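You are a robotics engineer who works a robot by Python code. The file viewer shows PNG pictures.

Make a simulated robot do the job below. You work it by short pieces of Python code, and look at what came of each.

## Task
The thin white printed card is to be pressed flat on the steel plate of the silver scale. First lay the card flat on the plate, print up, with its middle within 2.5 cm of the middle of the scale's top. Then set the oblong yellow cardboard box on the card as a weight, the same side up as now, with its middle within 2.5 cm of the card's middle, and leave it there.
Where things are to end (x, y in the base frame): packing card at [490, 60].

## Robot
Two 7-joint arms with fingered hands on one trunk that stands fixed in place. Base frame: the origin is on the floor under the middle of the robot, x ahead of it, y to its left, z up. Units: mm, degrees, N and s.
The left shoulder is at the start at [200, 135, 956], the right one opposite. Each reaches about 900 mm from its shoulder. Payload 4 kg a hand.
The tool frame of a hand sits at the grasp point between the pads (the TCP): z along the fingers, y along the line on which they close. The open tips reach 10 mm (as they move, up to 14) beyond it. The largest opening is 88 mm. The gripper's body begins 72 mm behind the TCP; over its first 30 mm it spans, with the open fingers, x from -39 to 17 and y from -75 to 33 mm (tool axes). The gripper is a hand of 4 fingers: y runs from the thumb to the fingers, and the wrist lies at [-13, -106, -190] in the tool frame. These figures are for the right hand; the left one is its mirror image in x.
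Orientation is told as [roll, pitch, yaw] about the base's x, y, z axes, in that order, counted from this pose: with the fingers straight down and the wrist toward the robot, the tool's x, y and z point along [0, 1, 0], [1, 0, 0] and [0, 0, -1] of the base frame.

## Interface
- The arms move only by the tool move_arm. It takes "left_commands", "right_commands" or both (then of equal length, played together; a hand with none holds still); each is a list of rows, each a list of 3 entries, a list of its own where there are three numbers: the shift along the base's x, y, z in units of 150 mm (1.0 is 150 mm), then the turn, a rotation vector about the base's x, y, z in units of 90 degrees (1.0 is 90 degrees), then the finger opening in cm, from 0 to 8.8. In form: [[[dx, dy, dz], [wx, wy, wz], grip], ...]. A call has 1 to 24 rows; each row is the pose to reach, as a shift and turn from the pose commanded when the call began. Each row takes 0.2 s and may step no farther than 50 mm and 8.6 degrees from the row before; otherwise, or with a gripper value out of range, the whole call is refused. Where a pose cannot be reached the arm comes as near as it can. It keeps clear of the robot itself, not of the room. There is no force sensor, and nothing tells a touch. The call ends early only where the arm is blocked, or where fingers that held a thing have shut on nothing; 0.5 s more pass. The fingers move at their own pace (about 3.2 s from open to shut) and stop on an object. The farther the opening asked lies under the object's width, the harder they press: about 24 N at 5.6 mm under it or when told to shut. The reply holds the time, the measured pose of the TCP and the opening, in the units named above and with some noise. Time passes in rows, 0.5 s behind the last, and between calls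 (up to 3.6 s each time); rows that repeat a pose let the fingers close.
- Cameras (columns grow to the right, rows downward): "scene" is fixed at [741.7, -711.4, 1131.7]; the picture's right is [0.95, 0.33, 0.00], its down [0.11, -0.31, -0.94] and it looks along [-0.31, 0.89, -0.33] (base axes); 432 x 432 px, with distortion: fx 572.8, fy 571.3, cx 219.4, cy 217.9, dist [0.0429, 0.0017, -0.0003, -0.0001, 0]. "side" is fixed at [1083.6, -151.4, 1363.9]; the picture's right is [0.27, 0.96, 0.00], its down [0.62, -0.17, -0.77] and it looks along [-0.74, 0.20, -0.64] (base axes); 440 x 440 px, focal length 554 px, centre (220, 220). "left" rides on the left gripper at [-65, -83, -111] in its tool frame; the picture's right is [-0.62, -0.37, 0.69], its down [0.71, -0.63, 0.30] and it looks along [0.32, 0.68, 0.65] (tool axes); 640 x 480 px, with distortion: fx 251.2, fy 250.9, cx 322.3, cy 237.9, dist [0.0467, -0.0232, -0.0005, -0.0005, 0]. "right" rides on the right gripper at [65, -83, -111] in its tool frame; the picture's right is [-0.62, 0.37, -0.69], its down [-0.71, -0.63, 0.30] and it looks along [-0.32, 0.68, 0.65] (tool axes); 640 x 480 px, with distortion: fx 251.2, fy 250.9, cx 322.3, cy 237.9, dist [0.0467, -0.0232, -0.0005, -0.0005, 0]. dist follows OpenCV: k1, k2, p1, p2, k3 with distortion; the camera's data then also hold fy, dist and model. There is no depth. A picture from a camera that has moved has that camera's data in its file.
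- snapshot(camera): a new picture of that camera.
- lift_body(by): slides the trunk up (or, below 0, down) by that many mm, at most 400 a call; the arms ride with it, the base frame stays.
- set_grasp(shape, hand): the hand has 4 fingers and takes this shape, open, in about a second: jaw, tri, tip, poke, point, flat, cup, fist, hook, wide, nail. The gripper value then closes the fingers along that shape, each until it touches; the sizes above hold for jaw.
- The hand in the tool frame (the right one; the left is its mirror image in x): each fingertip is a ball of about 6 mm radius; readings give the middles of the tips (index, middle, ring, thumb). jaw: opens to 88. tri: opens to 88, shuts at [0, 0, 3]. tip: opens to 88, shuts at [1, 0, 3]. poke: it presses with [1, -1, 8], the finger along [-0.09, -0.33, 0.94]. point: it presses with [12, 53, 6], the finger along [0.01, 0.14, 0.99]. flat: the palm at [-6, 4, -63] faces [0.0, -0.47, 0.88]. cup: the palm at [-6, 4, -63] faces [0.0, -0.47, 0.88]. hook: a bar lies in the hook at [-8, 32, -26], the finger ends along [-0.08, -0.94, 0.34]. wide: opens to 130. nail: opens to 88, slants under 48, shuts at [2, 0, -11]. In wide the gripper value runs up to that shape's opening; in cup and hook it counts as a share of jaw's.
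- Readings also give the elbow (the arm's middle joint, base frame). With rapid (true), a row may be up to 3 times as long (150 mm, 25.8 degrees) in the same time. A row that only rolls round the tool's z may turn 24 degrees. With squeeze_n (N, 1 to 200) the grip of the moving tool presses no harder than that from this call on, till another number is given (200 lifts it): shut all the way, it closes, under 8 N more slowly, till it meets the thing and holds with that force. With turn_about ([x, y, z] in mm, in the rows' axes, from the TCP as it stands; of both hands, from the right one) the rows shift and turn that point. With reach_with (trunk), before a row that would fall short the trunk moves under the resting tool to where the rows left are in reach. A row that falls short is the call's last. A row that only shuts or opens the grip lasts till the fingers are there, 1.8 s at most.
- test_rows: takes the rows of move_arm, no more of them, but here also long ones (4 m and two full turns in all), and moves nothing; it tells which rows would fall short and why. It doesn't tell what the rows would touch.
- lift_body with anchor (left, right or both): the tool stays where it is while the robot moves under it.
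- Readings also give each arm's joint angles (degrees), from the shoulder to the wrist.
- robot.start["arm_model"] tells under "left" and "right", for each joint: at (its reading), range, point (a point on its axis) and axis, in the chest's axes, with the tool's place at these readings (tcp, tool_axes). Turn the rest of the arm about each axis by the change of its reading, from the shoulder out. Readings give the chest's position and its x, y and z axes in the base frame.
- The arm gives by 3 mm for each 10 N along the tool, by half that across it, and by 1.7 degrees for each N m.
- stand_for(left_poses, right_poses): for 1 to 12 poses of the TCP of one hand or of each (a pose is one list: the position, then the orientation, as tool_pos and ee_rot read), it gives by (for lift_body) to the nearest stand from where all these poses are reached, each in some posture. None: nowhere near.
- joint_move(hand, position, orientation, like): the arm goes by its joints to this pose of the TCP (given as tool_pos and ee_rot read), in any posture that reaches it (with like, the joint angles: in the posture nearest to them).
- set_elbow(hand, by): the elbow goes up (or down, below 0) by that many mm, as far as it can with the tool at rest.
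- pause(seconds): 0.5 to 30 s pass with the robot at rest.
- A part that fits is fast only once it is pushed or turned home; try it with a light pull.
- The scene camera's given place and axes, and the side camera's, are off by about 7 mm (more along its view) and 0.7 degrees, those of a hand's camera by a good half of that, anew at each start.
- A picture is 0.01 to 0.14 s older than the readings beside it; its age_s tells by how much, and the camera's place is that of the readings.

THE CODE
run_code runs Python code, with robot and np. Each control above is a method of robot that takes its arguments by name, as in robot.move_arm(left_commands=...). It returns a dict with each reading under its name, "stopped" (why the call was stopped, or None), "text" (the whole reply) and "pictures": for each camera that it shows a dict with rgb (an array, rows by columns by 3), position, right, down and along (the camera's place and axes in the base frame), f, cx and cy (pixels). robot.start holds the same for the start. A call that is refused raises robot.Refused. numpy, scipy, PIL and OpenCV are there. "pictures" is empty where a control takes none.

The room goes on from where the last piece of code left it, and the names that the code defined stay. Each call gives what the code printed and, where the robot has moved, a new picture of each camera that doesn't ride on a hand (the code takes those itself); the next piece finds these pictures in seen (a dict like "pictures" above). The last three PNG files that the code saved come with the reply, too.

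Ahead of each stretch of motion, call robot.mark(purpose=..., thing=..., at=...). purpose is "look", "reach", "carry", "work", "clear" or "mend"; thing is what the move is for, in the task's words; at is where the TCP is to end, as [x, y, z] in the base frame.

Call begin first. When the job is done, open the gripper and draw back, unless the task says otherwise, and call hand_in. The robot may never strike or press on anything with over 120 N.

Request:
begin()

```text
The code runs in /workdir/runs/start0.
t: 0.0
left_tool_pos: [537.5, 198.7, 1042.9]
left_ee_rot: [0.1, 0.1, 0.0]
left_finger_gap: 87.4
left_shape: jaw
left_fingertips: [[-5.0, 49.1, 2.2], [8.6, 49.8, 2.5], [23.2, 49.8, 0.3], [0.0, -50.3, 1.2]]
left_joint angles: [1.2, -17.3, -13.1, 127.5, 9.2, 33.8, -21.0]
left_elbow: [128.2, 139.5, 1311.1]
right_tool_pos: [508.8, -263.9, 991.7]
right_ee_rot: [0.0, 0.1, 0.0]
right_finger_gap: 87.6
right_shape: jaw
right_fingertips: [[4.8, 49.1, 2.0], [-9.7, 49.9, 2.8], [-23.0, 49.3, 0.1], [0.3, -49.4, 0.8]]
right_joint angles: [33.3, -13.4, -1.5, 134.3, 38.0, 33.4, -62.4]
right_elbow: [160.2, -112.1, 1313.4]
trunk travel left (down, up): [-411.0, 359.0]
chest position: [200.7, -1.0, 954.3]
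chest axes: [[1.0, 0.0004, -0.0009], [-0.0004, 1.0, 0.0], [0.0009, 0.0, 1.0]]
at 0 s; pictures: scene, side
```

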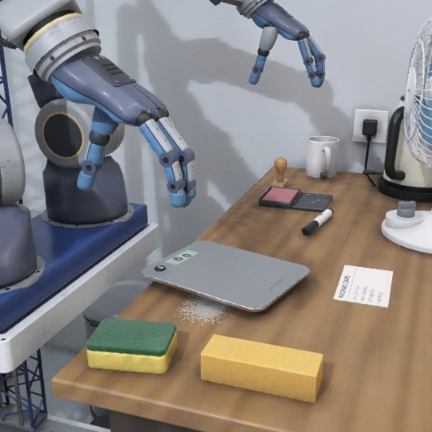

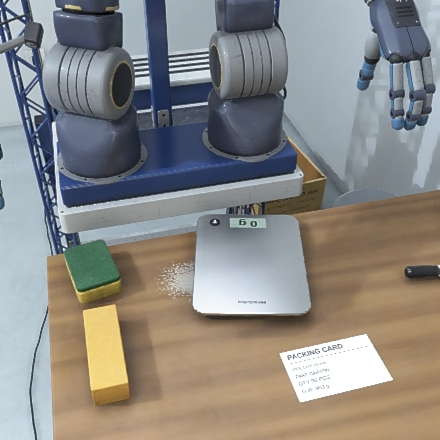

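```python
from PIL import Image
import cv2
print(robot.start.keys())
print(robot.start['arm_model'])
P={}
for c in ['scene','side','left','right']:
    r=robot.snapshot(camera=c)
    p=r['pictures'][c]; P[c]=p
    print(c,{k:v for k,v in p.items() if k!='rgb'})
def up(img,s,name):
    im=Image.fromarray(img); im.resize((int(im.width*s),int(im.height*s)),Image.LANCZOS).save(name)
up(P['scene']['rgb'],2.5,'scene.png'); up(P['side']['rgb'],2.5,'side.png')
up(np.vstack([P['left']['rgb'],P['right']['rgb']]),1.4,'hands.png')
```

```text
dict_keys(['stopped', 'text', 't', 'left_tool_pos', 'left_ee_rot', 'left_finger_gap', 'left_shape', 'left_fingertips', 'left_joint angles', 'left_elbow', 'right_tool_pos', 'right_ee_rot', 'right_finger_gap', 'right_shape', 'right_fingertips', 'right_joint angles', 'right_elbow', 'trunk travel left (down, up)', 'chest position', 'chest axes', 'pictures', 'arm_model'])
{'left': {'at': [1.23, -17.28, -13.08, 127.49, 9.18, 33.76, -20.97], 'range': [[-124.0, 124.0], [-84.0, 118.0], [-147.0, 147.0], [2.0, 147.0], [-164.0, 164.0], [-115.0, 115.0], [-172.0, 172.0]], 'point': [[-0.8, 135.0, -149.5], [-0.9, 135.0, 0.5], [-33.1, 134.3, 103.7], [-74.0, 141.8, 355.2], [31.7, 167.6, 353.9], [230.5, 210.9, 277.7], [272.7, 210.9, 221.8]], 'axis': [[-0.0009, 0.0, 1.0], [-0.0214, 0.9998, 0.0], [0.2978, 0.0064, -0.9546], [-0.2369, 0.9692, -0.0674], [-0.915, -0.1992, 0.3508], [-0.2859, 0.9337, -0.2156], [-0.6026, -0.0003, 0.7981]], 'slides': [False, False, False, False, False, False, False], 'tcp': [336.6, 198.3, 88.0], 'tool_axes': [[-0.0004, 1.0, 0.0], [1.0, 0.0004, 0.001], [0.001, 0.0, -1.0]]}, 'right': {'at': [33.34, -13.4, -1.55, 134.29, 38.02, 33.39, -62.43], 'range': [[-124.0, 124.0], [-84.0, 118.0], [-147.0, 147.0], [2.0, 147.0], [-164.0, 164.0], [-115.0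, 115.0], [-172.0, 172.0]], 'point': [[-0.8, -135.0, -149.5], [-0.9, -135.0, 0.5], [-21.9, -121.2, 105.6], [-41.5, -109.7, 359.6], [46.2, -170.6, 338.9], [199.8, -276.6, 227.4], [242.0, -276.5, 171.6]], 'axis': [[0.0009, 0.0, -1.0], [0.5496, 0.8354, 0.0005], [-0.1945, 0.1273, 0.9726], [0.5713, 0.8207, 0.0068], [0.7066, -0.4876, -0.5129], [0.7073, 0.4631, 0.5341], [0.6025, 0.0003, -0.7981]], 'slides': [False, False, False, False, False, False, False], 'tcp': [305.9, -263.9, 37.7], 'tool_axes': [[-0.0004, 1.0, 0.0], [1.0, 0.0004, 0.0009], [0.0009, 0.0, -1.0]]}}
scene {'position': array([ 741.7, -711.4, 1131.7]), 'right': array([0.9451, 0.3267, 0.    ]), 'down': array([ 0.1085, -0.3139, -0.9432]), 'along': array([-0.3082,  0.8915, -0.3322]), 'f': 572.8, 'cx': 219.4, 'cy': 217.9, 'fy': 571.3, 'dist': array([ 0.0429,  0.0017, -0.0003, -0.0001,  0.    ]), 'model': 'radial', 'age_s': 0.124}
side {'position': array([1083.6, -151.4, 1363.9]), 'right': array([0.2662, 0.9639, 0.    ]), 'down': array([ 0.6152, -0.1699, -0.7698]), 'along': array([-0.742 ,  0.205 , -0.6383]), 'f': 554.1, 'cx': 220.0, 'cy': 220.0, 'age_s': 0.12}
left {'position': array([ 455.6,  133.1, 1153.8]), 'right': array([-0.3666, -0.6205, -0.6932]), 'down': array([-0.632 ,  0.7128, -0.3039]), 'along': array([ 0.6828,  0.3267, -0.6535]), 'f': 251.2, 'cx': 322.3, 'cy': 237.9, 'fy': 250.9, 'dist': array([ 0.0467, -0.0232, -0.0005, -0.0005,  0.    ]), 'model': 'radial', 'age_s': 0.124}
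right {'position': array([ 422.4, -199.2, 1103.3]), 'right': array([ 0.3702, -0.6196,  0.6921]), 'down': array([-0.6293, -0.7153, -0.3039]), 'along': array([ 0.6834, -0.323 , -0.6547]), 'f': 251.2, 'cx': 322.3, 'cy': 237.9, 'fy': 250.9, 'dist': array([ 0.0467, -0.0232, -0.0005, -0.0005,  0.    ]), 'model': 'radial', 'age_s': 0.112}
at 0 s; pictures: scene.png, side.png, hands.png
```

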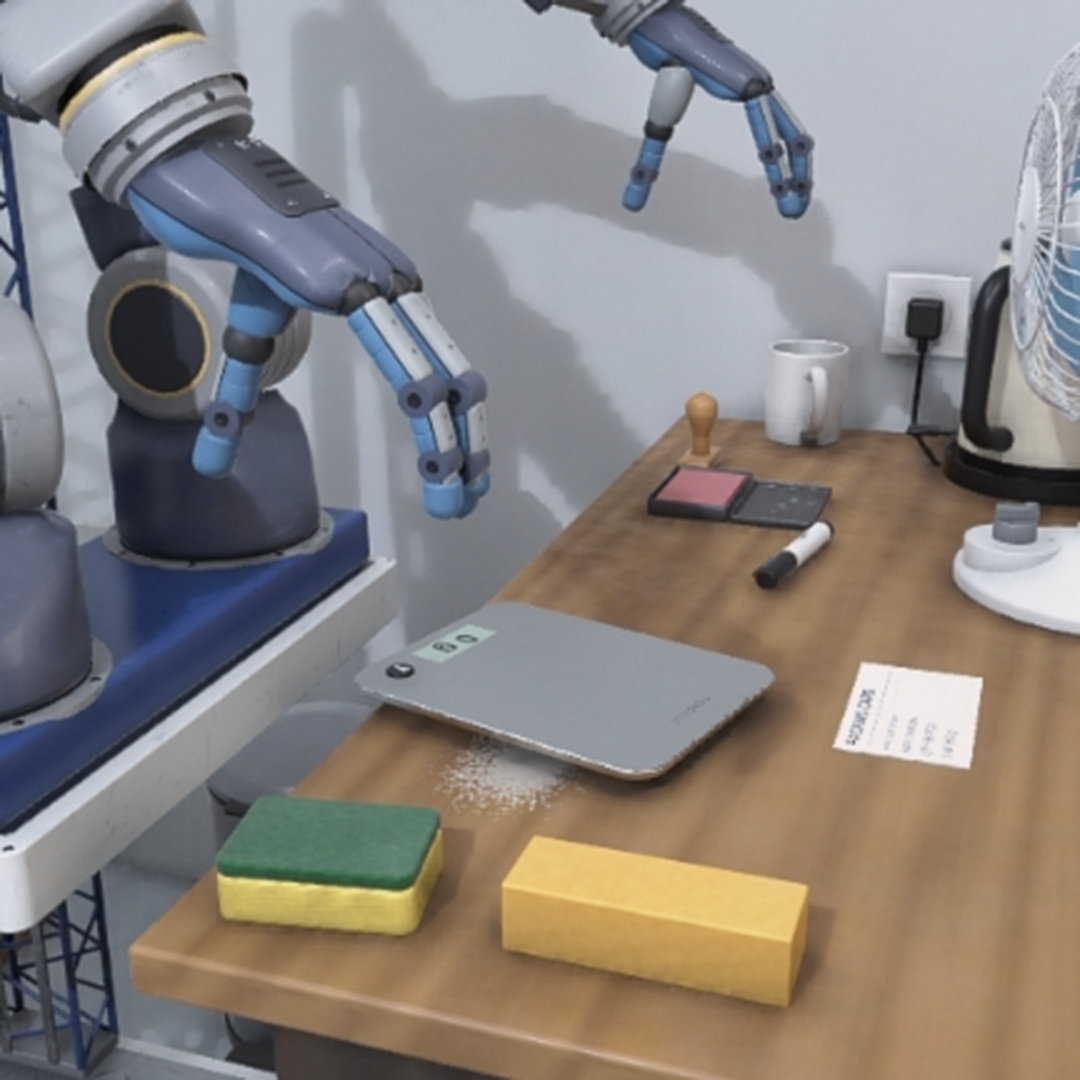

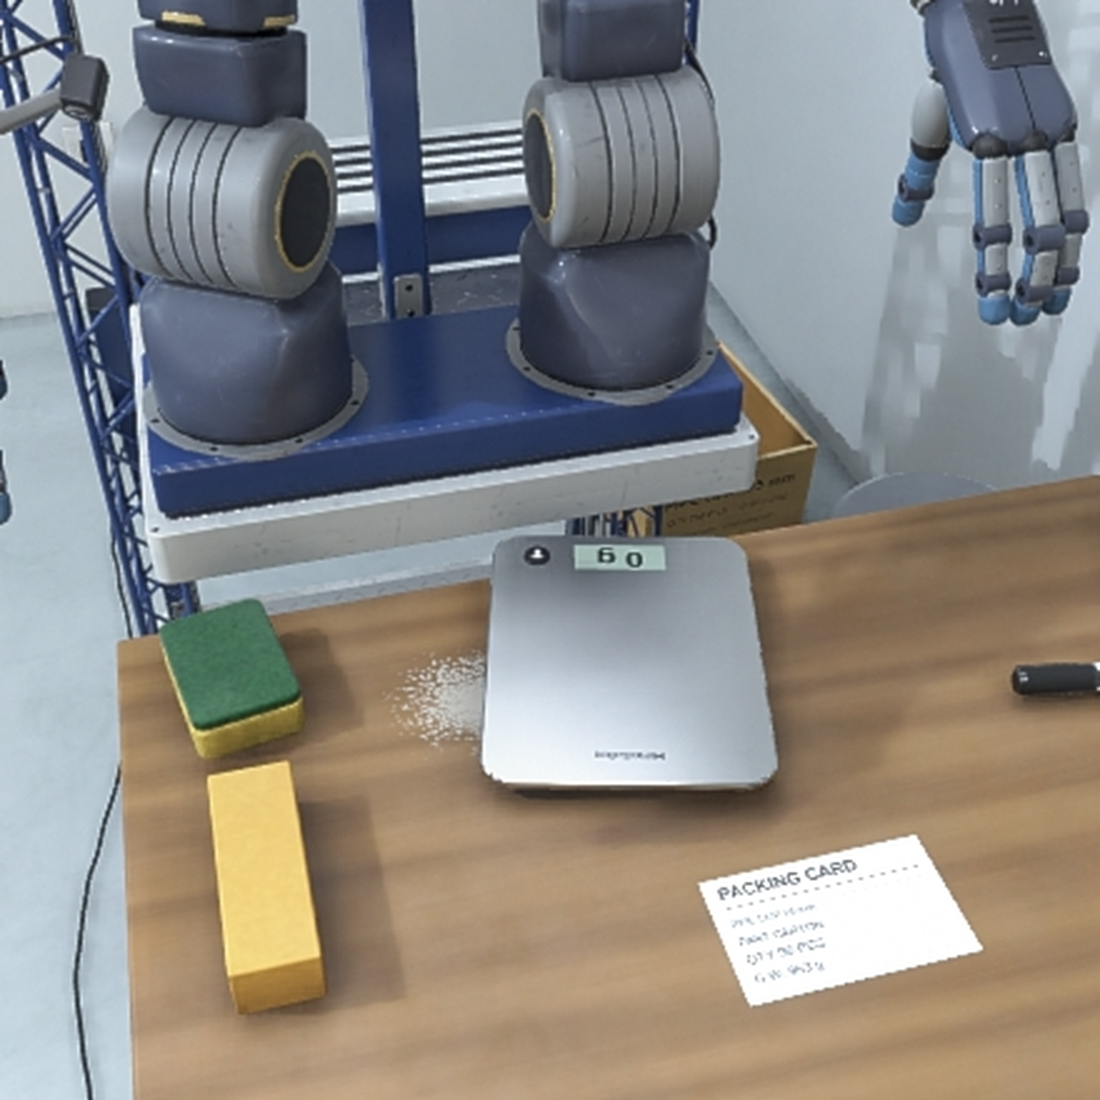

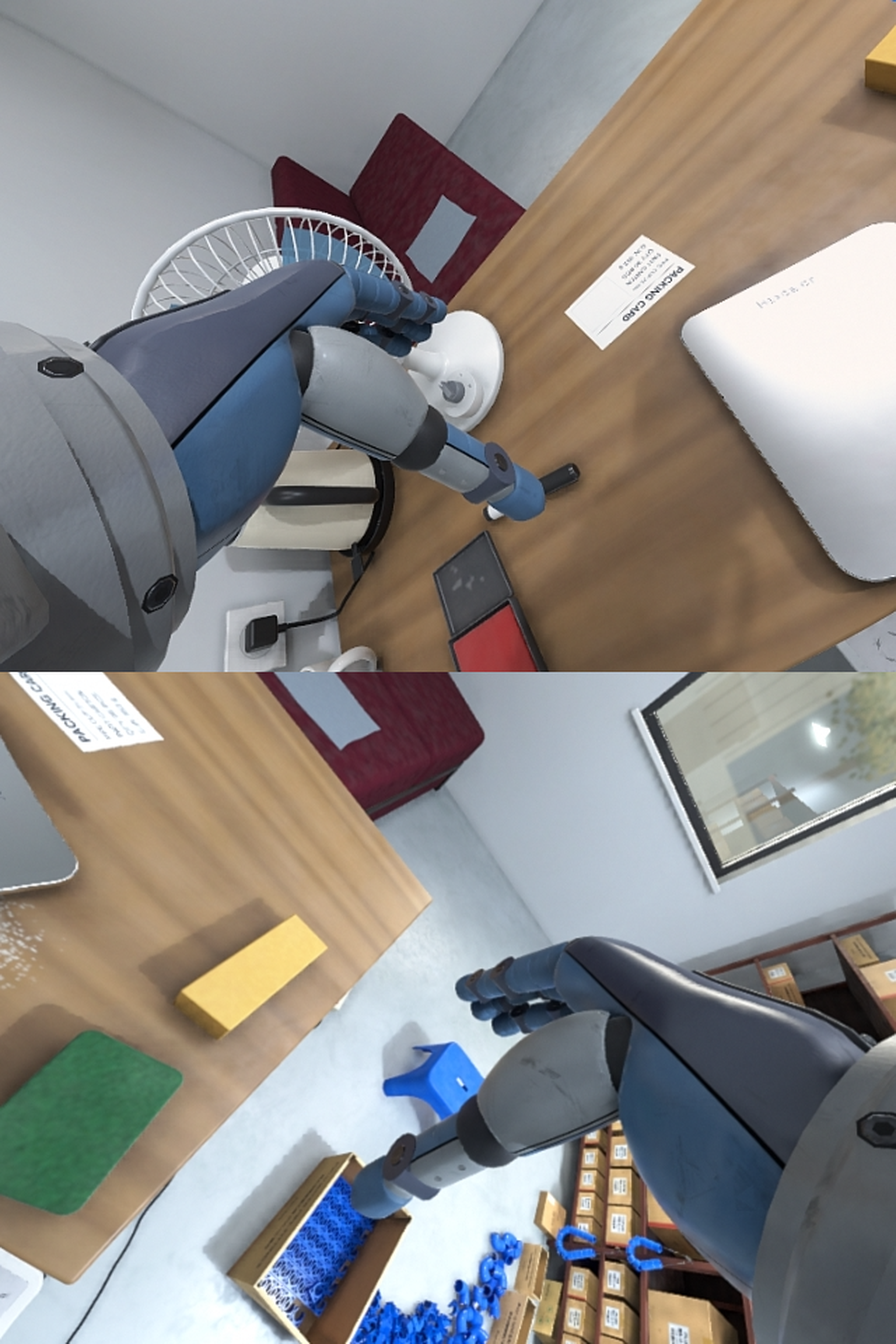

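```python
def ray(p,uv):
    K=np.array([[p['f'],0,p['cx']],[0,p.get('fy',p['f']),p['cy']],[0,0,1.]])
    d=p.get('dist',None)
    n=cv2.undistortPoints(np.array([[uv]],float),K,None if d is None else np.array(d,float))[0,0]
    v=p['right']*n[0]+p['down']*n[1]+p['along']
    return np.array(p['position'],float),v/np.linalg.norm(v)
def proj(p,X):
    X=np.atleast_2d(np.array(X,float))-p['position']
    c=np.stack([X@p['right'],X@p['down'],X@p['along']],1)
    K=np.array([[p['f'],0,p['cx']],[0,p.get('fy',p['f']),p['cy']],[0,0,1.]])
    d=p.get('dist',np.zeros(5))
    return cv2.projectPoints(c,np.zeros(3),np.zeros(3),K,np.array(d,float))[0][:,0]
def tri(obs):
    A=np.zeros((3,3));b=np.zeros(3);R=[]
    for p,uv in obs:
        o,v=ray(p,uv);M=np.eye(3)-np.outer(v,v);A+=M;b+=M@o;R.append((o,M))
    X=np.linalg.solve(A,b)
    return X,[round(float(np.linalg.norm(M@(X-o))),1) for o,M in R]
def onz(p,uv,z):
    o,v=ray(p,uv);return o+v*(z-o[2])/v[2]
def crop(p,x0,y0,x1,y1,s,name=None,step=10,pts=None):
    im=Image.fromarray(p['rgb'] if isinstance(p,dict) else p).crop((x0,y0,x1,y1)).resize(((x1-x0)*s,(y1-y0)*s),Image.BICUBIC)
    a=np.array(im).copy()
    for x in range((x0//step+1)*step,x1,step):
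        X=int((x-x0+.5)*s);cv2.line(a,(X,0),(X,8),(255,0,0),1);cv2.putText(a,str(x),(X-12,20),0,.35,(255,0,0),1)
    for y in range((y0//step+1)*step,y1,step):
        Y=int((y-y0+.5)*s);cv2.line(a,(0,Y),(8,Y),(255,0,0),1);cv2.putText(a,str(y),(10,Y+4),0,.35,(255,0,0),1)
    if pts is not None:
        for u,v in pts: cv2.circle(a,(int((u-x0+.5)*s),int((v-y0+.5)*s)),3,(255,0,255),1)
    if name: Image.fromarray(a).save(name)
    return a
np.set_printoptions(precision=1,suppress=True)
crop(P['scene'],130,225,410,415,4,'a.png',20)
crop(P['side'],180,200,410,420,5,'b.png',20)
crop(P['left'],380,140,640,430,4,'c.png',20)
```

```text
at 0 s; pictures: a.png, b.png, c.png
```

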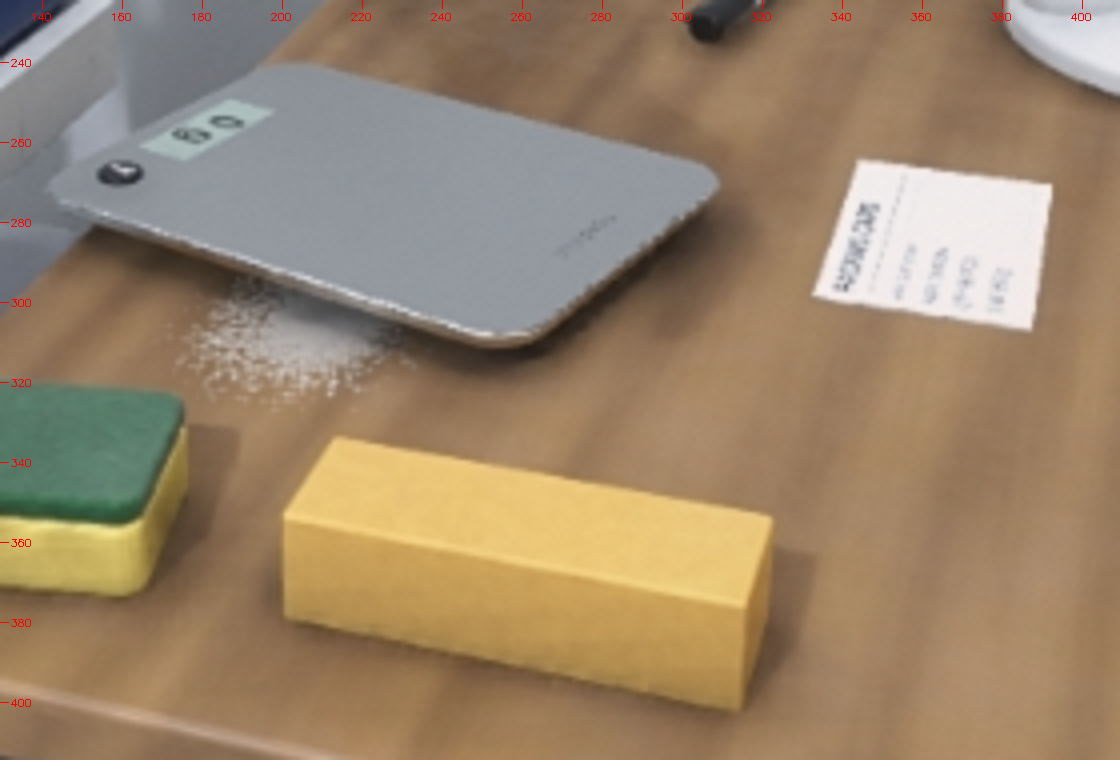

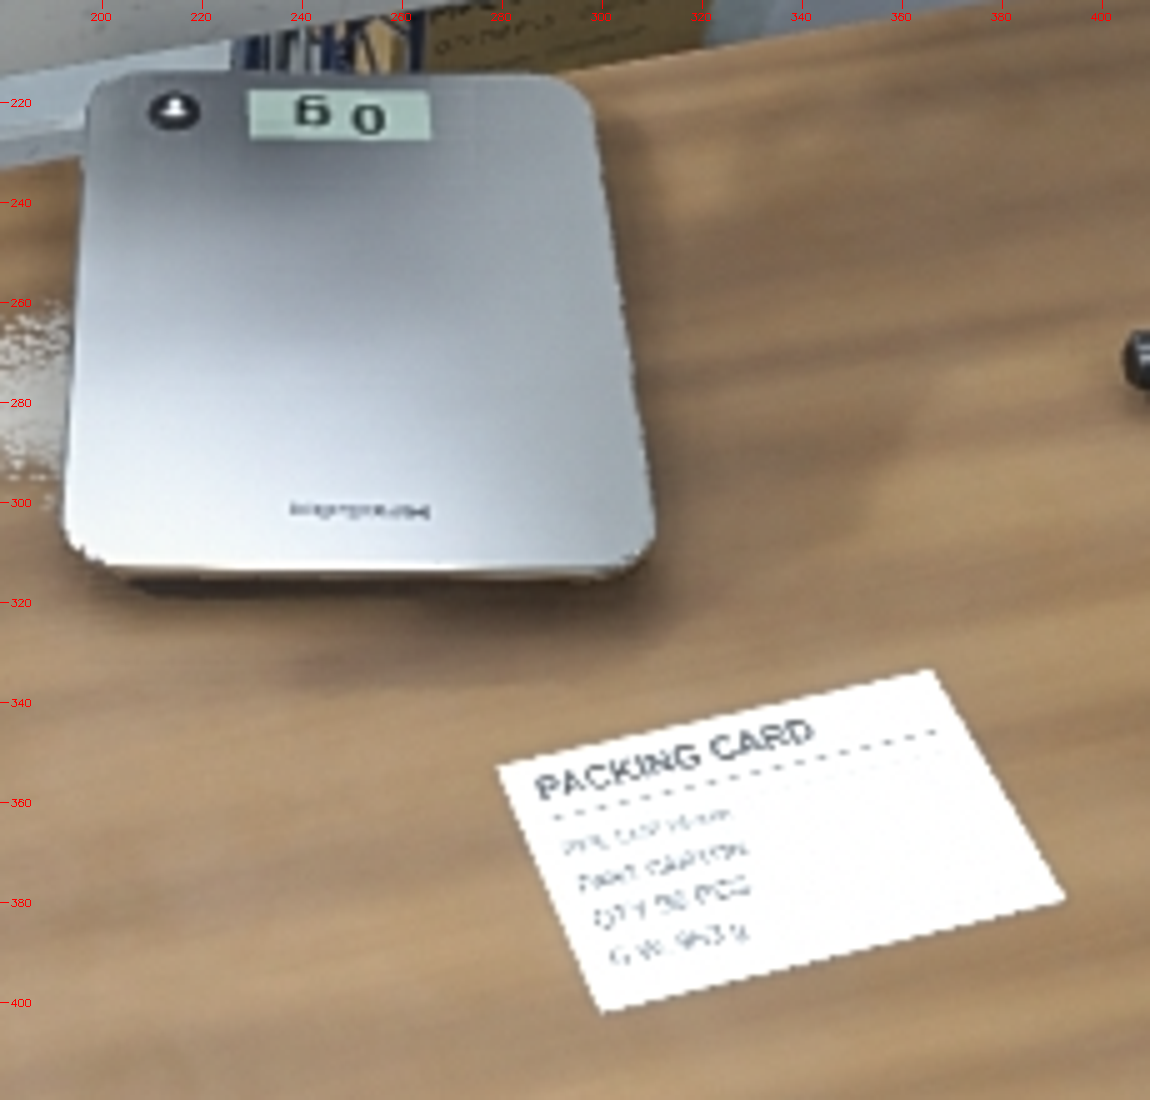

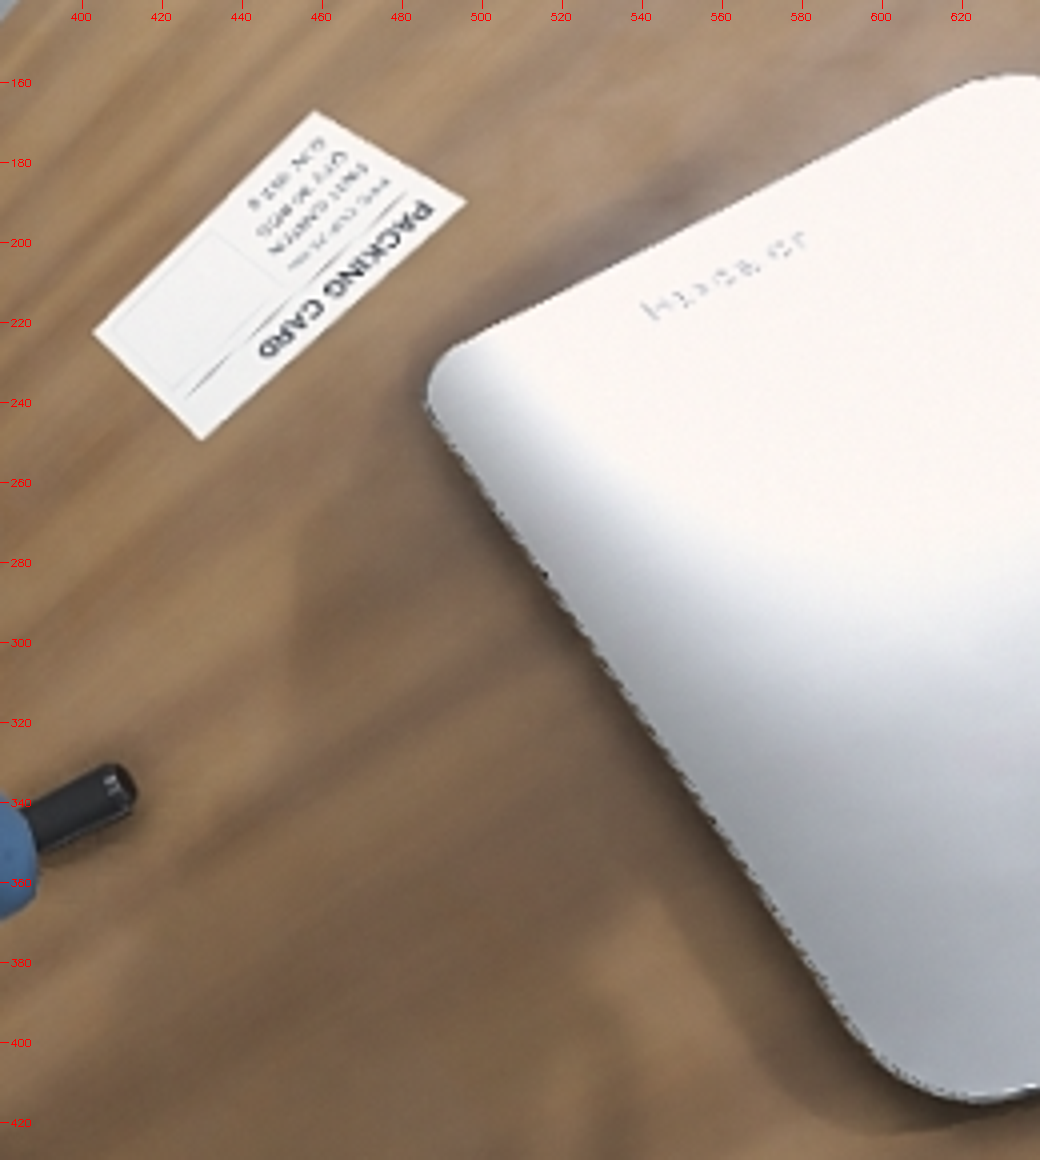

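```python
crop(P['right'],0,0,320,450,3,'a.png',20)
crop(P['side'],30,220,200,440,5,'b.png',20)
a=crop(P['scene'],0,300,220,432,4,None,20)
b=crop(P['scene'],60,140,280,230,4,None,20)
c=crop(P['scene'],200,30,420,100,4,None,20)
Image.fromarray(np.vstack([a,b,c])).save('c.png')
def uv(X,Y,x0,y0,s): return (X/s+x0-.5,Y/s+y0-.5)
sc=lambda X,Y:(P['scene'],uv(X,Y,130,225,4)); sd=lambda X,Y:(P['side'],uv(X,Y,180,200,5)); lf=lambda X,Y:(P['left'],uv(X,Y,380,140,4))
card_obs=[[sc(812,295),sd(496,766),lf(468,202)],[sc(858,159),sd(932,668),lf(202,441)],[sc(1053,185),sd(1067,899),lf(92,332)],[sc(1032,330),sd(602,1015),lf(315,109)]]
C=[]
for o in card_obs:
    X,r=tri(o);C.append(X);print(X,r, tri(o[:2])[0], tri(o[1:])[0])
C=np.array(C);print(C.mean(0),[np.linalg.norm(C[i]-C[i-1]) for i in range(4)])
```

```text
[658.7  46.3 748.6] [6.2, 2.0, 5.1] [653.7  50.6 742.3] [662.5  46.7 752.4]
[659.1 174.2 748.6] [7.0, 3.1, 5.1] [653.3 181.9 740.8] [663.3 173.9 752.2]
[735.9 174.1 748.6] [7.1, 3.0, 5.1] [731.3 181.2 740.7] [740.2 173.8 751.6]
[735.7  45.9 748.5] [6.9, 2.6, 5.3] [731.2  50.7 741.3] [739.8  46.  752. ]
[697.4 110.1 748.6] [np.float64(76.91549670100277), np.float64(127.86491397540142), np.float64(76.81554103587688), np.float64(128.17738425812973)]
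at 0 s; pictures: a.png, b.png, c.png
```

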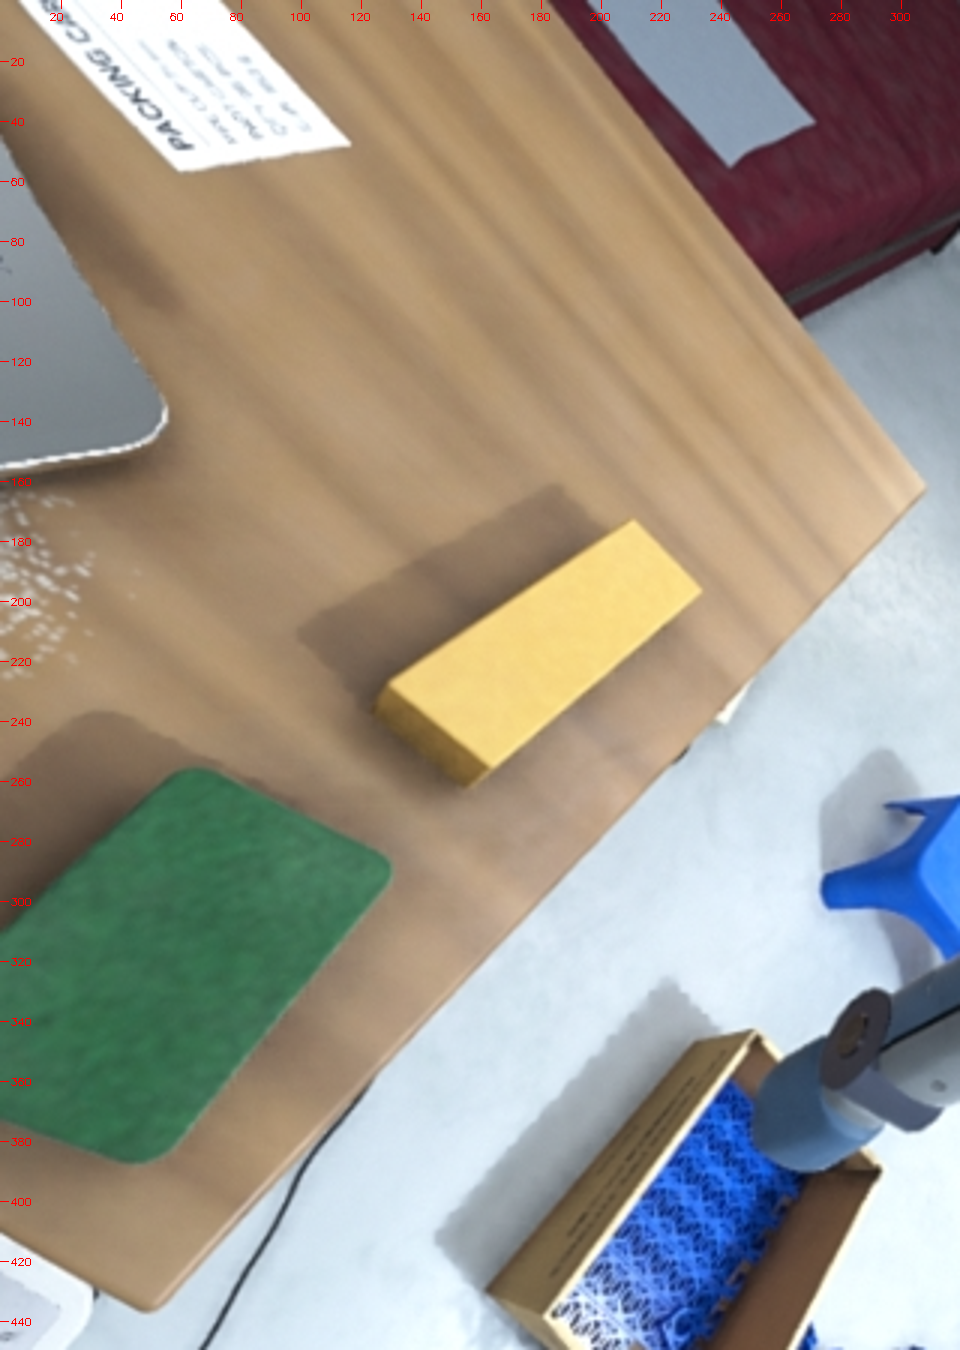

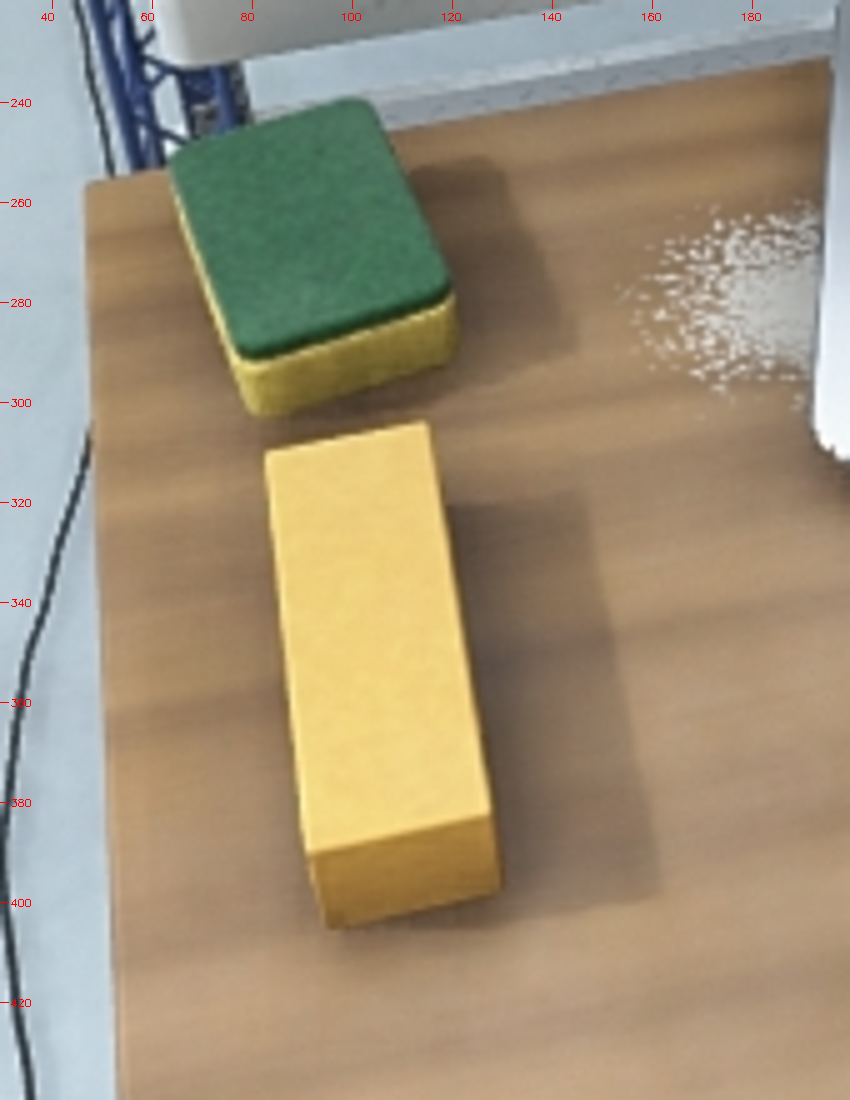

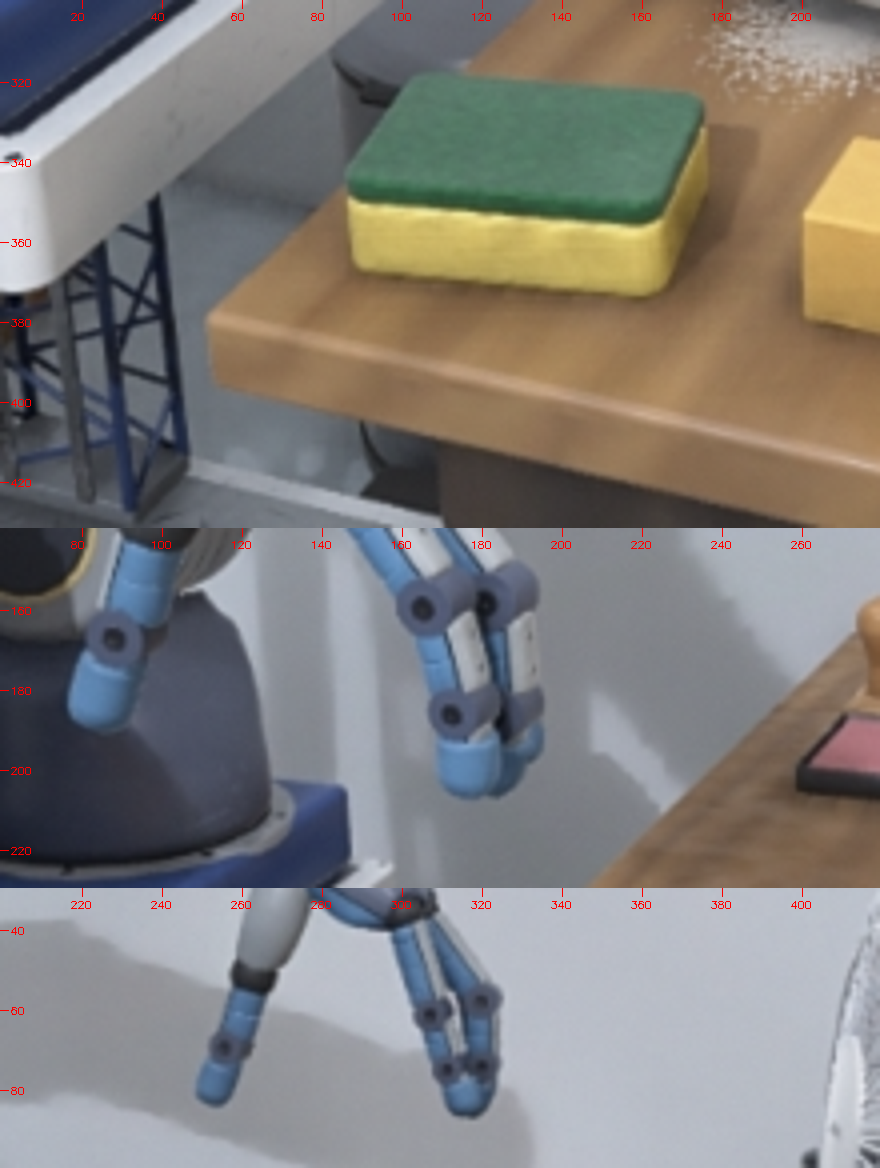

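```python
from scipy.optimize import least_squares
from scipy.spatial.transform import Rotation as Rot
R0=np.array([[0,1,0],[1,0,0],[0,0,-1.]]).T
def Rtool(rpy): return Rot.from_euler('xyz',rpy,degrees=True).as_matrix()@R0
def rpy_of(R): return Rot.from_matrix(R@R0.T).as_euler('xyz',degrees=True)
def tips(r,h): return np.array(r[h+'_tool_pos'])+np.array(r[h+'_fingertips'])@Rtool(r[h+'_ee_rot']).T
S=robot.start
for h in ['left','right']:
    print(h,tips(S,h)); 
    for c in ['scene','side',h]: print(c,proj(P[c],tips(S,h)).tolist())
s1=lambda X,Y:('scene',uv(X,Y,130,225,4)); d1=lambda X,Y:('side',uv(X,Y,180,200,5)); l1=lambda X,Y:('left',uv(X,Y,380,140,4))
r1=lambda X,Y:('right',uv(X,Y,0,0,3)); d2=lambda X,Y:('side',uv(X,Y,30,220,5)); s2=lambda X,Y:('scene',uv(X,Y,0,300,4))
OBS={'c0':[s1(812,295),d1(496,766),l1(468,202),r1(180,172)],'c1':[s1(858,159),d1(932,668),l1(202,441)],'c2':[s1(1053,185),d1(1067,899),l1(92,332)],'c3':[s1(1032,330),d1(602,1015),l1(315,109),r1(353,145)],
'b0':[s1(284,513),d2(265,452),r1(492,768)],'b1':[s1(336,436),d2(429,421),r1(389,684)],'b2':[s1(773,517),d2(490,812),r1(634,519)],'b3':[s1(745,605),d2(307,852),r1(703,591)],
'b0b':[s1(285,617),r1(471,788)],'b3b':[s1(741,713),d2(327,930)],
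't0':[s2(207,316),d2(84,184),r1(150,1315)],
'btn':[s1(120,172),d1(175,110)],'dp0':[s1(140,147),d1(249,90)],'dp1':[s1(232,99),d1(430,91)],'dp2':[s1(275,111),d1(432,140)],'dp3':[s1(184,161),d1(249,140)]}
def adj(p,x):
    q=dict(p);R=Rot.from_rotvec(np.radians(x[3:6])).as_matrix()
    q['position']=p['position']+x[:3]
    for k in ['right','down','along']: q[k]=R@p[k]
    return q
cams=['scene','side','left','right']
names=list(OBS)
X0=np.array([tri([(P[c],u) for c,u in OBS[n]])[0] for n in names])
known=[('scene',uv(100,700-528,60,140,4),tips(S,'right')[3]),('scene',uv(216,1086-888,200,30,4),tips(S,'left')[3]),('scene',uv(468,768-528,60,140,4),tips(S,'right')[2]),
('side',uv(907,210,0,0,2.5),tips(S,'left')[3]),('side',uv(993,309,0,0,2.5),tips(S,'left')[0]),('side',uv(1025,309,0,0,2.5),tips(S,'left')[1])]
def res(x):
    Q={c:adj(P[c],x[6*i:6*i+6]) for i,c in enumerate(cams)};X=x[24:].reshape(-1,3);r=[]
    for i,c in enumerate(cams):
        k=1 if i<2 else .55
        r+=list(x[6*i:6*i+3]/(5*k))+list(x[6*i+3:6*i+6]/(.45*k))
    for n,Xi in zip(names,X):
        for c,u in OBS[n]: r+=list((proj(Q[c],Xi)[0]-u)/.5)
    for c,u,Xk in known: r+=list((proj(Q[c],Xk)[0]-u)/1.5)
    zz=np.array([X[names.index(n)][2] for n in ['c0','c1','c2','c3','b0b','b3b','t0']]);r+=list((zz-zz.mean())/1.)
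    return np.array(r)
o=least_squares(res,np.r_[np.zeros(24),X0.ravel()])
print(o.cost,o.x[:24].reshape(4,6).round(2))
CAL={c:o.x[6*i:6*i+6] for i,c in enumerate(cams)}
Q={c:adj(P[c],CAL[c]) for c in cams}
XX=dict(zip(names,o.x[24:].reshape(-1,3)))
for n in names: print(n,XX[n])
for c,u,Xk in known: print(c,proj(Q[c],Xk)[0]-u)
def top(p,z,x0=250,x1=1050,y0=-350,y1=650,s=1.,step=50):
    xs=np.arange(x1,x0,-1/s);ys=np.arange(y1,y0,-1/s)
    G=np.stack(np.meshgrid(xs,ys,indexing='ij'),-1).reshape(-1,2)
    G=np.c_[G,np.full(len(G),z)]
    D=G-p['position'];c=np.stack([D@p['right'],D@p['down'],D@p['along']],1)
    n=c[:,:2]/c[:,2:];r2=(n**2).sum(1);k=p.get('dist',np.zeros(5))
    g=1+k[0]*r2+k[1]*r2**2
    u=(n[:,0]*g+2*k[2]*n[:,0]*n[:,1]+k[3]*(r2+2*n[:,0]**2))*p['f']+p['cx'];v=(n[:,1]*g+k[2]*(r2+2*n[:,1]**2)+2*k[3]*n[:,0]*n[:,1])*p.get('fy',p['f'])+p['cy']
    u[(c[:,2]<=0)|(r2>3)]=-10
    a=cv2.remap(p['rgb'],u.reshape(len(xs),-1).astype('f'),v.reshape(len(xs),-1).astype('f'),cv2.INTER_CUBIC)
    for x in range(int(np.ceil(x0/step))*step,int(x1),step):
        Y=int((x1-x)*s);cv2.line(a,(0,Y),(10,Y),(255,0,0));cv2.putText(a,str(x),(12,Y+4),0,.4,(255,0,0))
        for y in range(int(np.ceil(y0/step))*step,int(y1),step): cv2.circle(a,(int((y1-y)*s),Y),1,(255,0,0),-1)
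    for y in range(int(np.ceil(y0/step))*step,int(y1),step):
        X=int((y1-y)*s);cv2.line(a,(X,0),(X,10),(255,0,0));cv2.putText(a,str(y),(X-12,22),0,.4,(255,0,0))
    return a
for c,n in zip(['scene','side','left'],'abc'): Image.fromarray(top(Q[c],750)).save(n+'.png')
```

```text
left [[ 586.6  193.7 1040.6]
 [ 587.3  207.3 1040.3]
 [ 587.3  221.9 1042.6]
 [ 487.2  198.7 1041.8]]
scene [[316.28075268870623, 78.53780351238231], [318.2639281366452, 77.87778633425077], [319.9608105262152, 75.5341896220167], [254.87827930758198, 75.53023818782702]]
side [[391.8737099992353, 120.89756863145924], [402.58855047908503, 119.84696220368951], [414.1440434504269, 116.5157777456347], [357.5435212943323, 82.66760383907527]]
left [[312.47916412886525, 230.78935817845303], [301.39528017845674, 243.42425579980747], [287.8268453637764, 256.07865106437276], [377.72366331195076, 370.76001981919416]]
right [[ 557.9 -259.1  989.6]
 [ 558.7 -273.6  988.8]
 [ 558.1 -286.9  991.5]
 [ 459.4 -263.6  991. ]]
scene [[190.08188417253896, 186.45128349243473], [184.69875888113808, 191.8676950590794], [177.95161813270818, 193.04073101464223], [89.55771848444715, 176.54658605591385]]
side [[-2.5477760315114324, 204.4886014504974], [-16.303204391819634, 207.68767562289887], [-29.871216518358494, 207.43374406729527], [-4.121383084411605, 156.37220370561627]]
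right [[333.8832685295796, 227.29982849895623], [344.9479467203485, 240.82560278700115], [357.5120029528089, 252.5151452469464], [271.0518525332456, 358.50343728163807]]
16.506160630421896 [[ 1.5  0.6  5.   0.   0.2 -0.2]
 [-7.5  1.3 -3.6  0.2 -0.1  0.4]
 [-4.5  0.4 -0.7  0.   0.3  0. ]
 [ 4.5 -1.7 -3.5 -0.  -0.1 -0.2]]
c0 [655.6  47.1 751.4]
c1 [655.7 174.  751.9]
c2 [732.2 174.1 751.5]
c3 [732.2  46.9 751. ]
b0 [ 544.1 -197.7  785.6]
b1 [ 544.1 -154.3  785.3]
b2 [ 672.3 -154.3  784.7]
b3 [ 672.1 -197.8  784.7]
b0b [ 544.8 -198.1  752.3]
b3b [ 672.4 -197.8  751.5]
t0 [ 382.6 -248.2  750.6]
btn [391.5  26.8 771.1]
dp0 [387.7  53.5 770.5]
dp1 [403.4 112.1 770.3]
dp2 [425.9 105.2 769.8]
dp3 [409.9  47.1 769.4]
scene [2.5 0.7]
scene [-1.2  0.7]
scene [-1.4  0.3]
side [0.1 0.4]
side [ 0.5 -0.2]
side [-1.4 -1.2]
at 0 s; pictures: a.png, b.png, c.png
```

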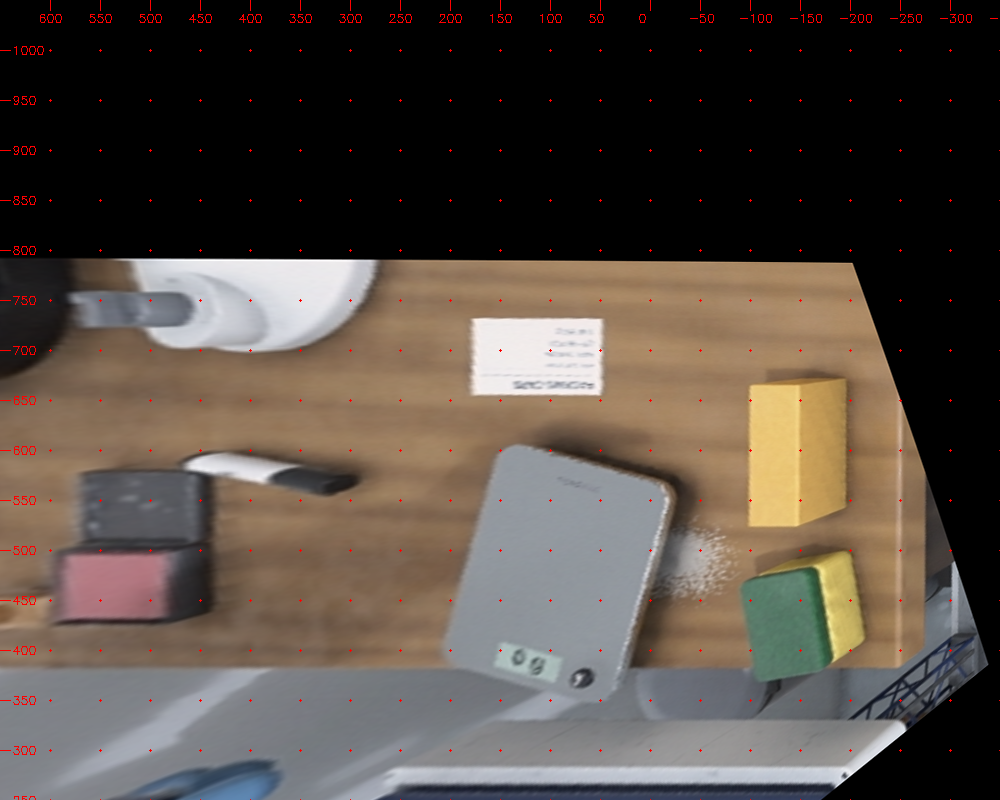

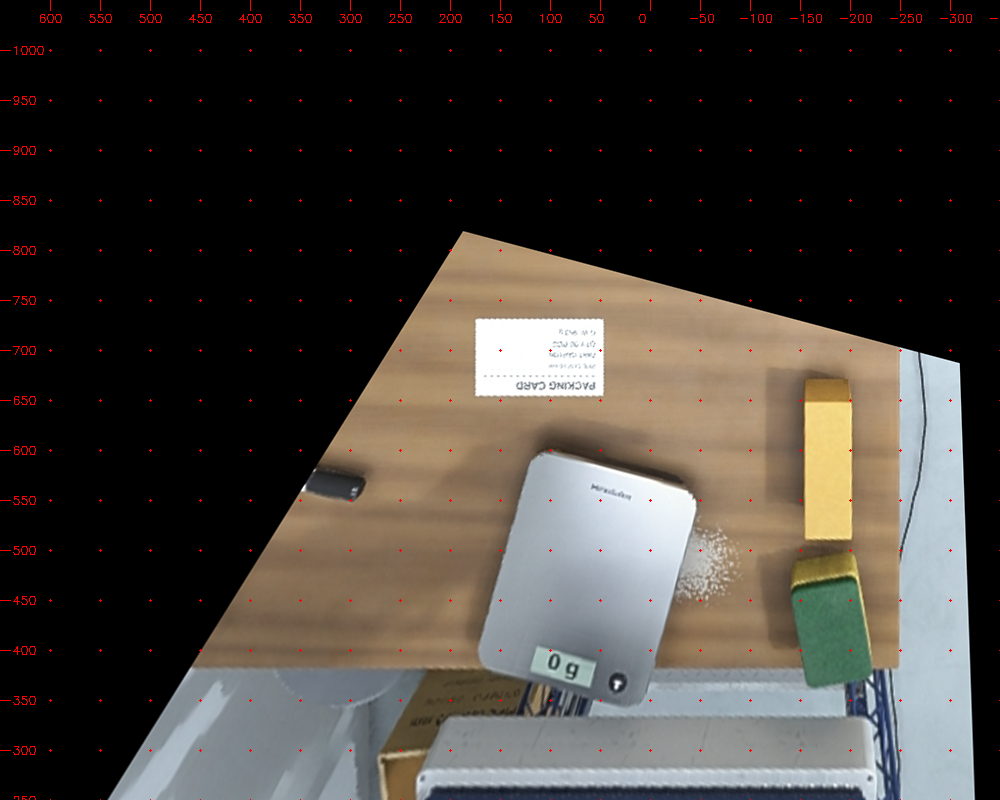

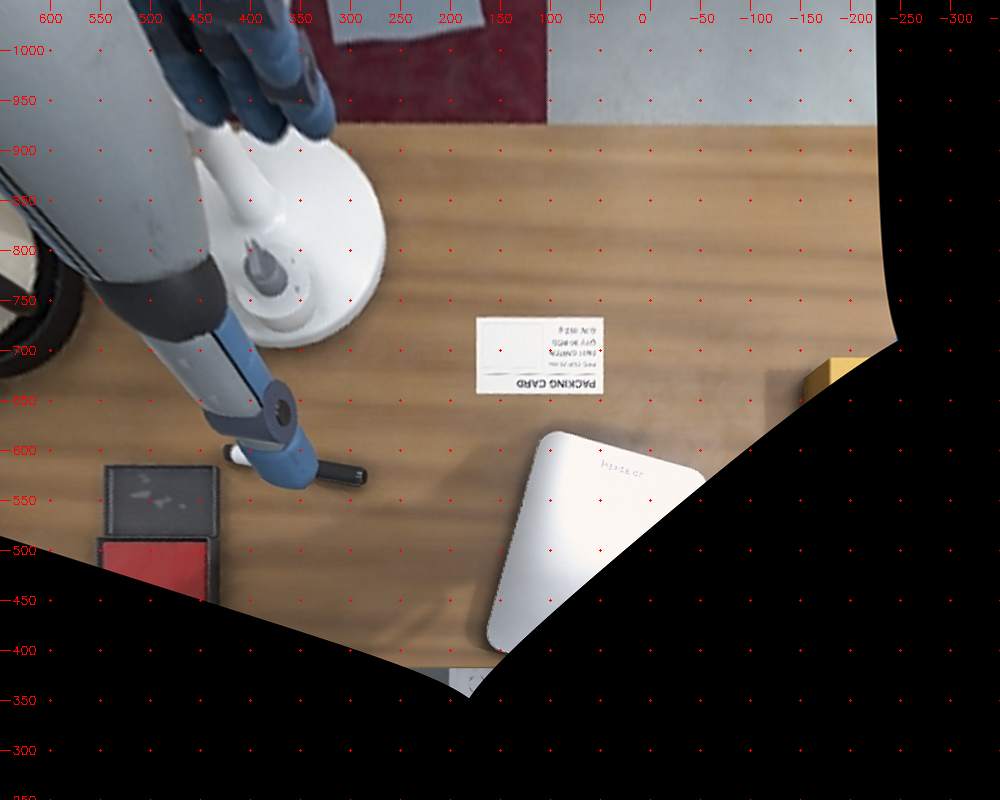

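```python
Image.fromarray(top(Q['right'],751)).save('a.png')
Image.fromarray(np.hstack([top(Q[c],770,350,650,-70,200,2,25) for c in ['scene','side']])).save('b.png')
acc={}
for c in ['scene','side']:
    acc[c]=np.mean([robot.snapshot(camera=c)['pictures'][c]['rgb'] for i in range(4)],0).astype('uint8')
Image.fromarray(np.vstack([crop(acc['scene'],320,255,420,315,10),crop(acc['side'],290,360,390,420,10)])).save('c.png')
print(robot.snapshot(camera='side')['text'])
```

```text
taken
at 0 s; pictures: a.png, b.png, c.png
```

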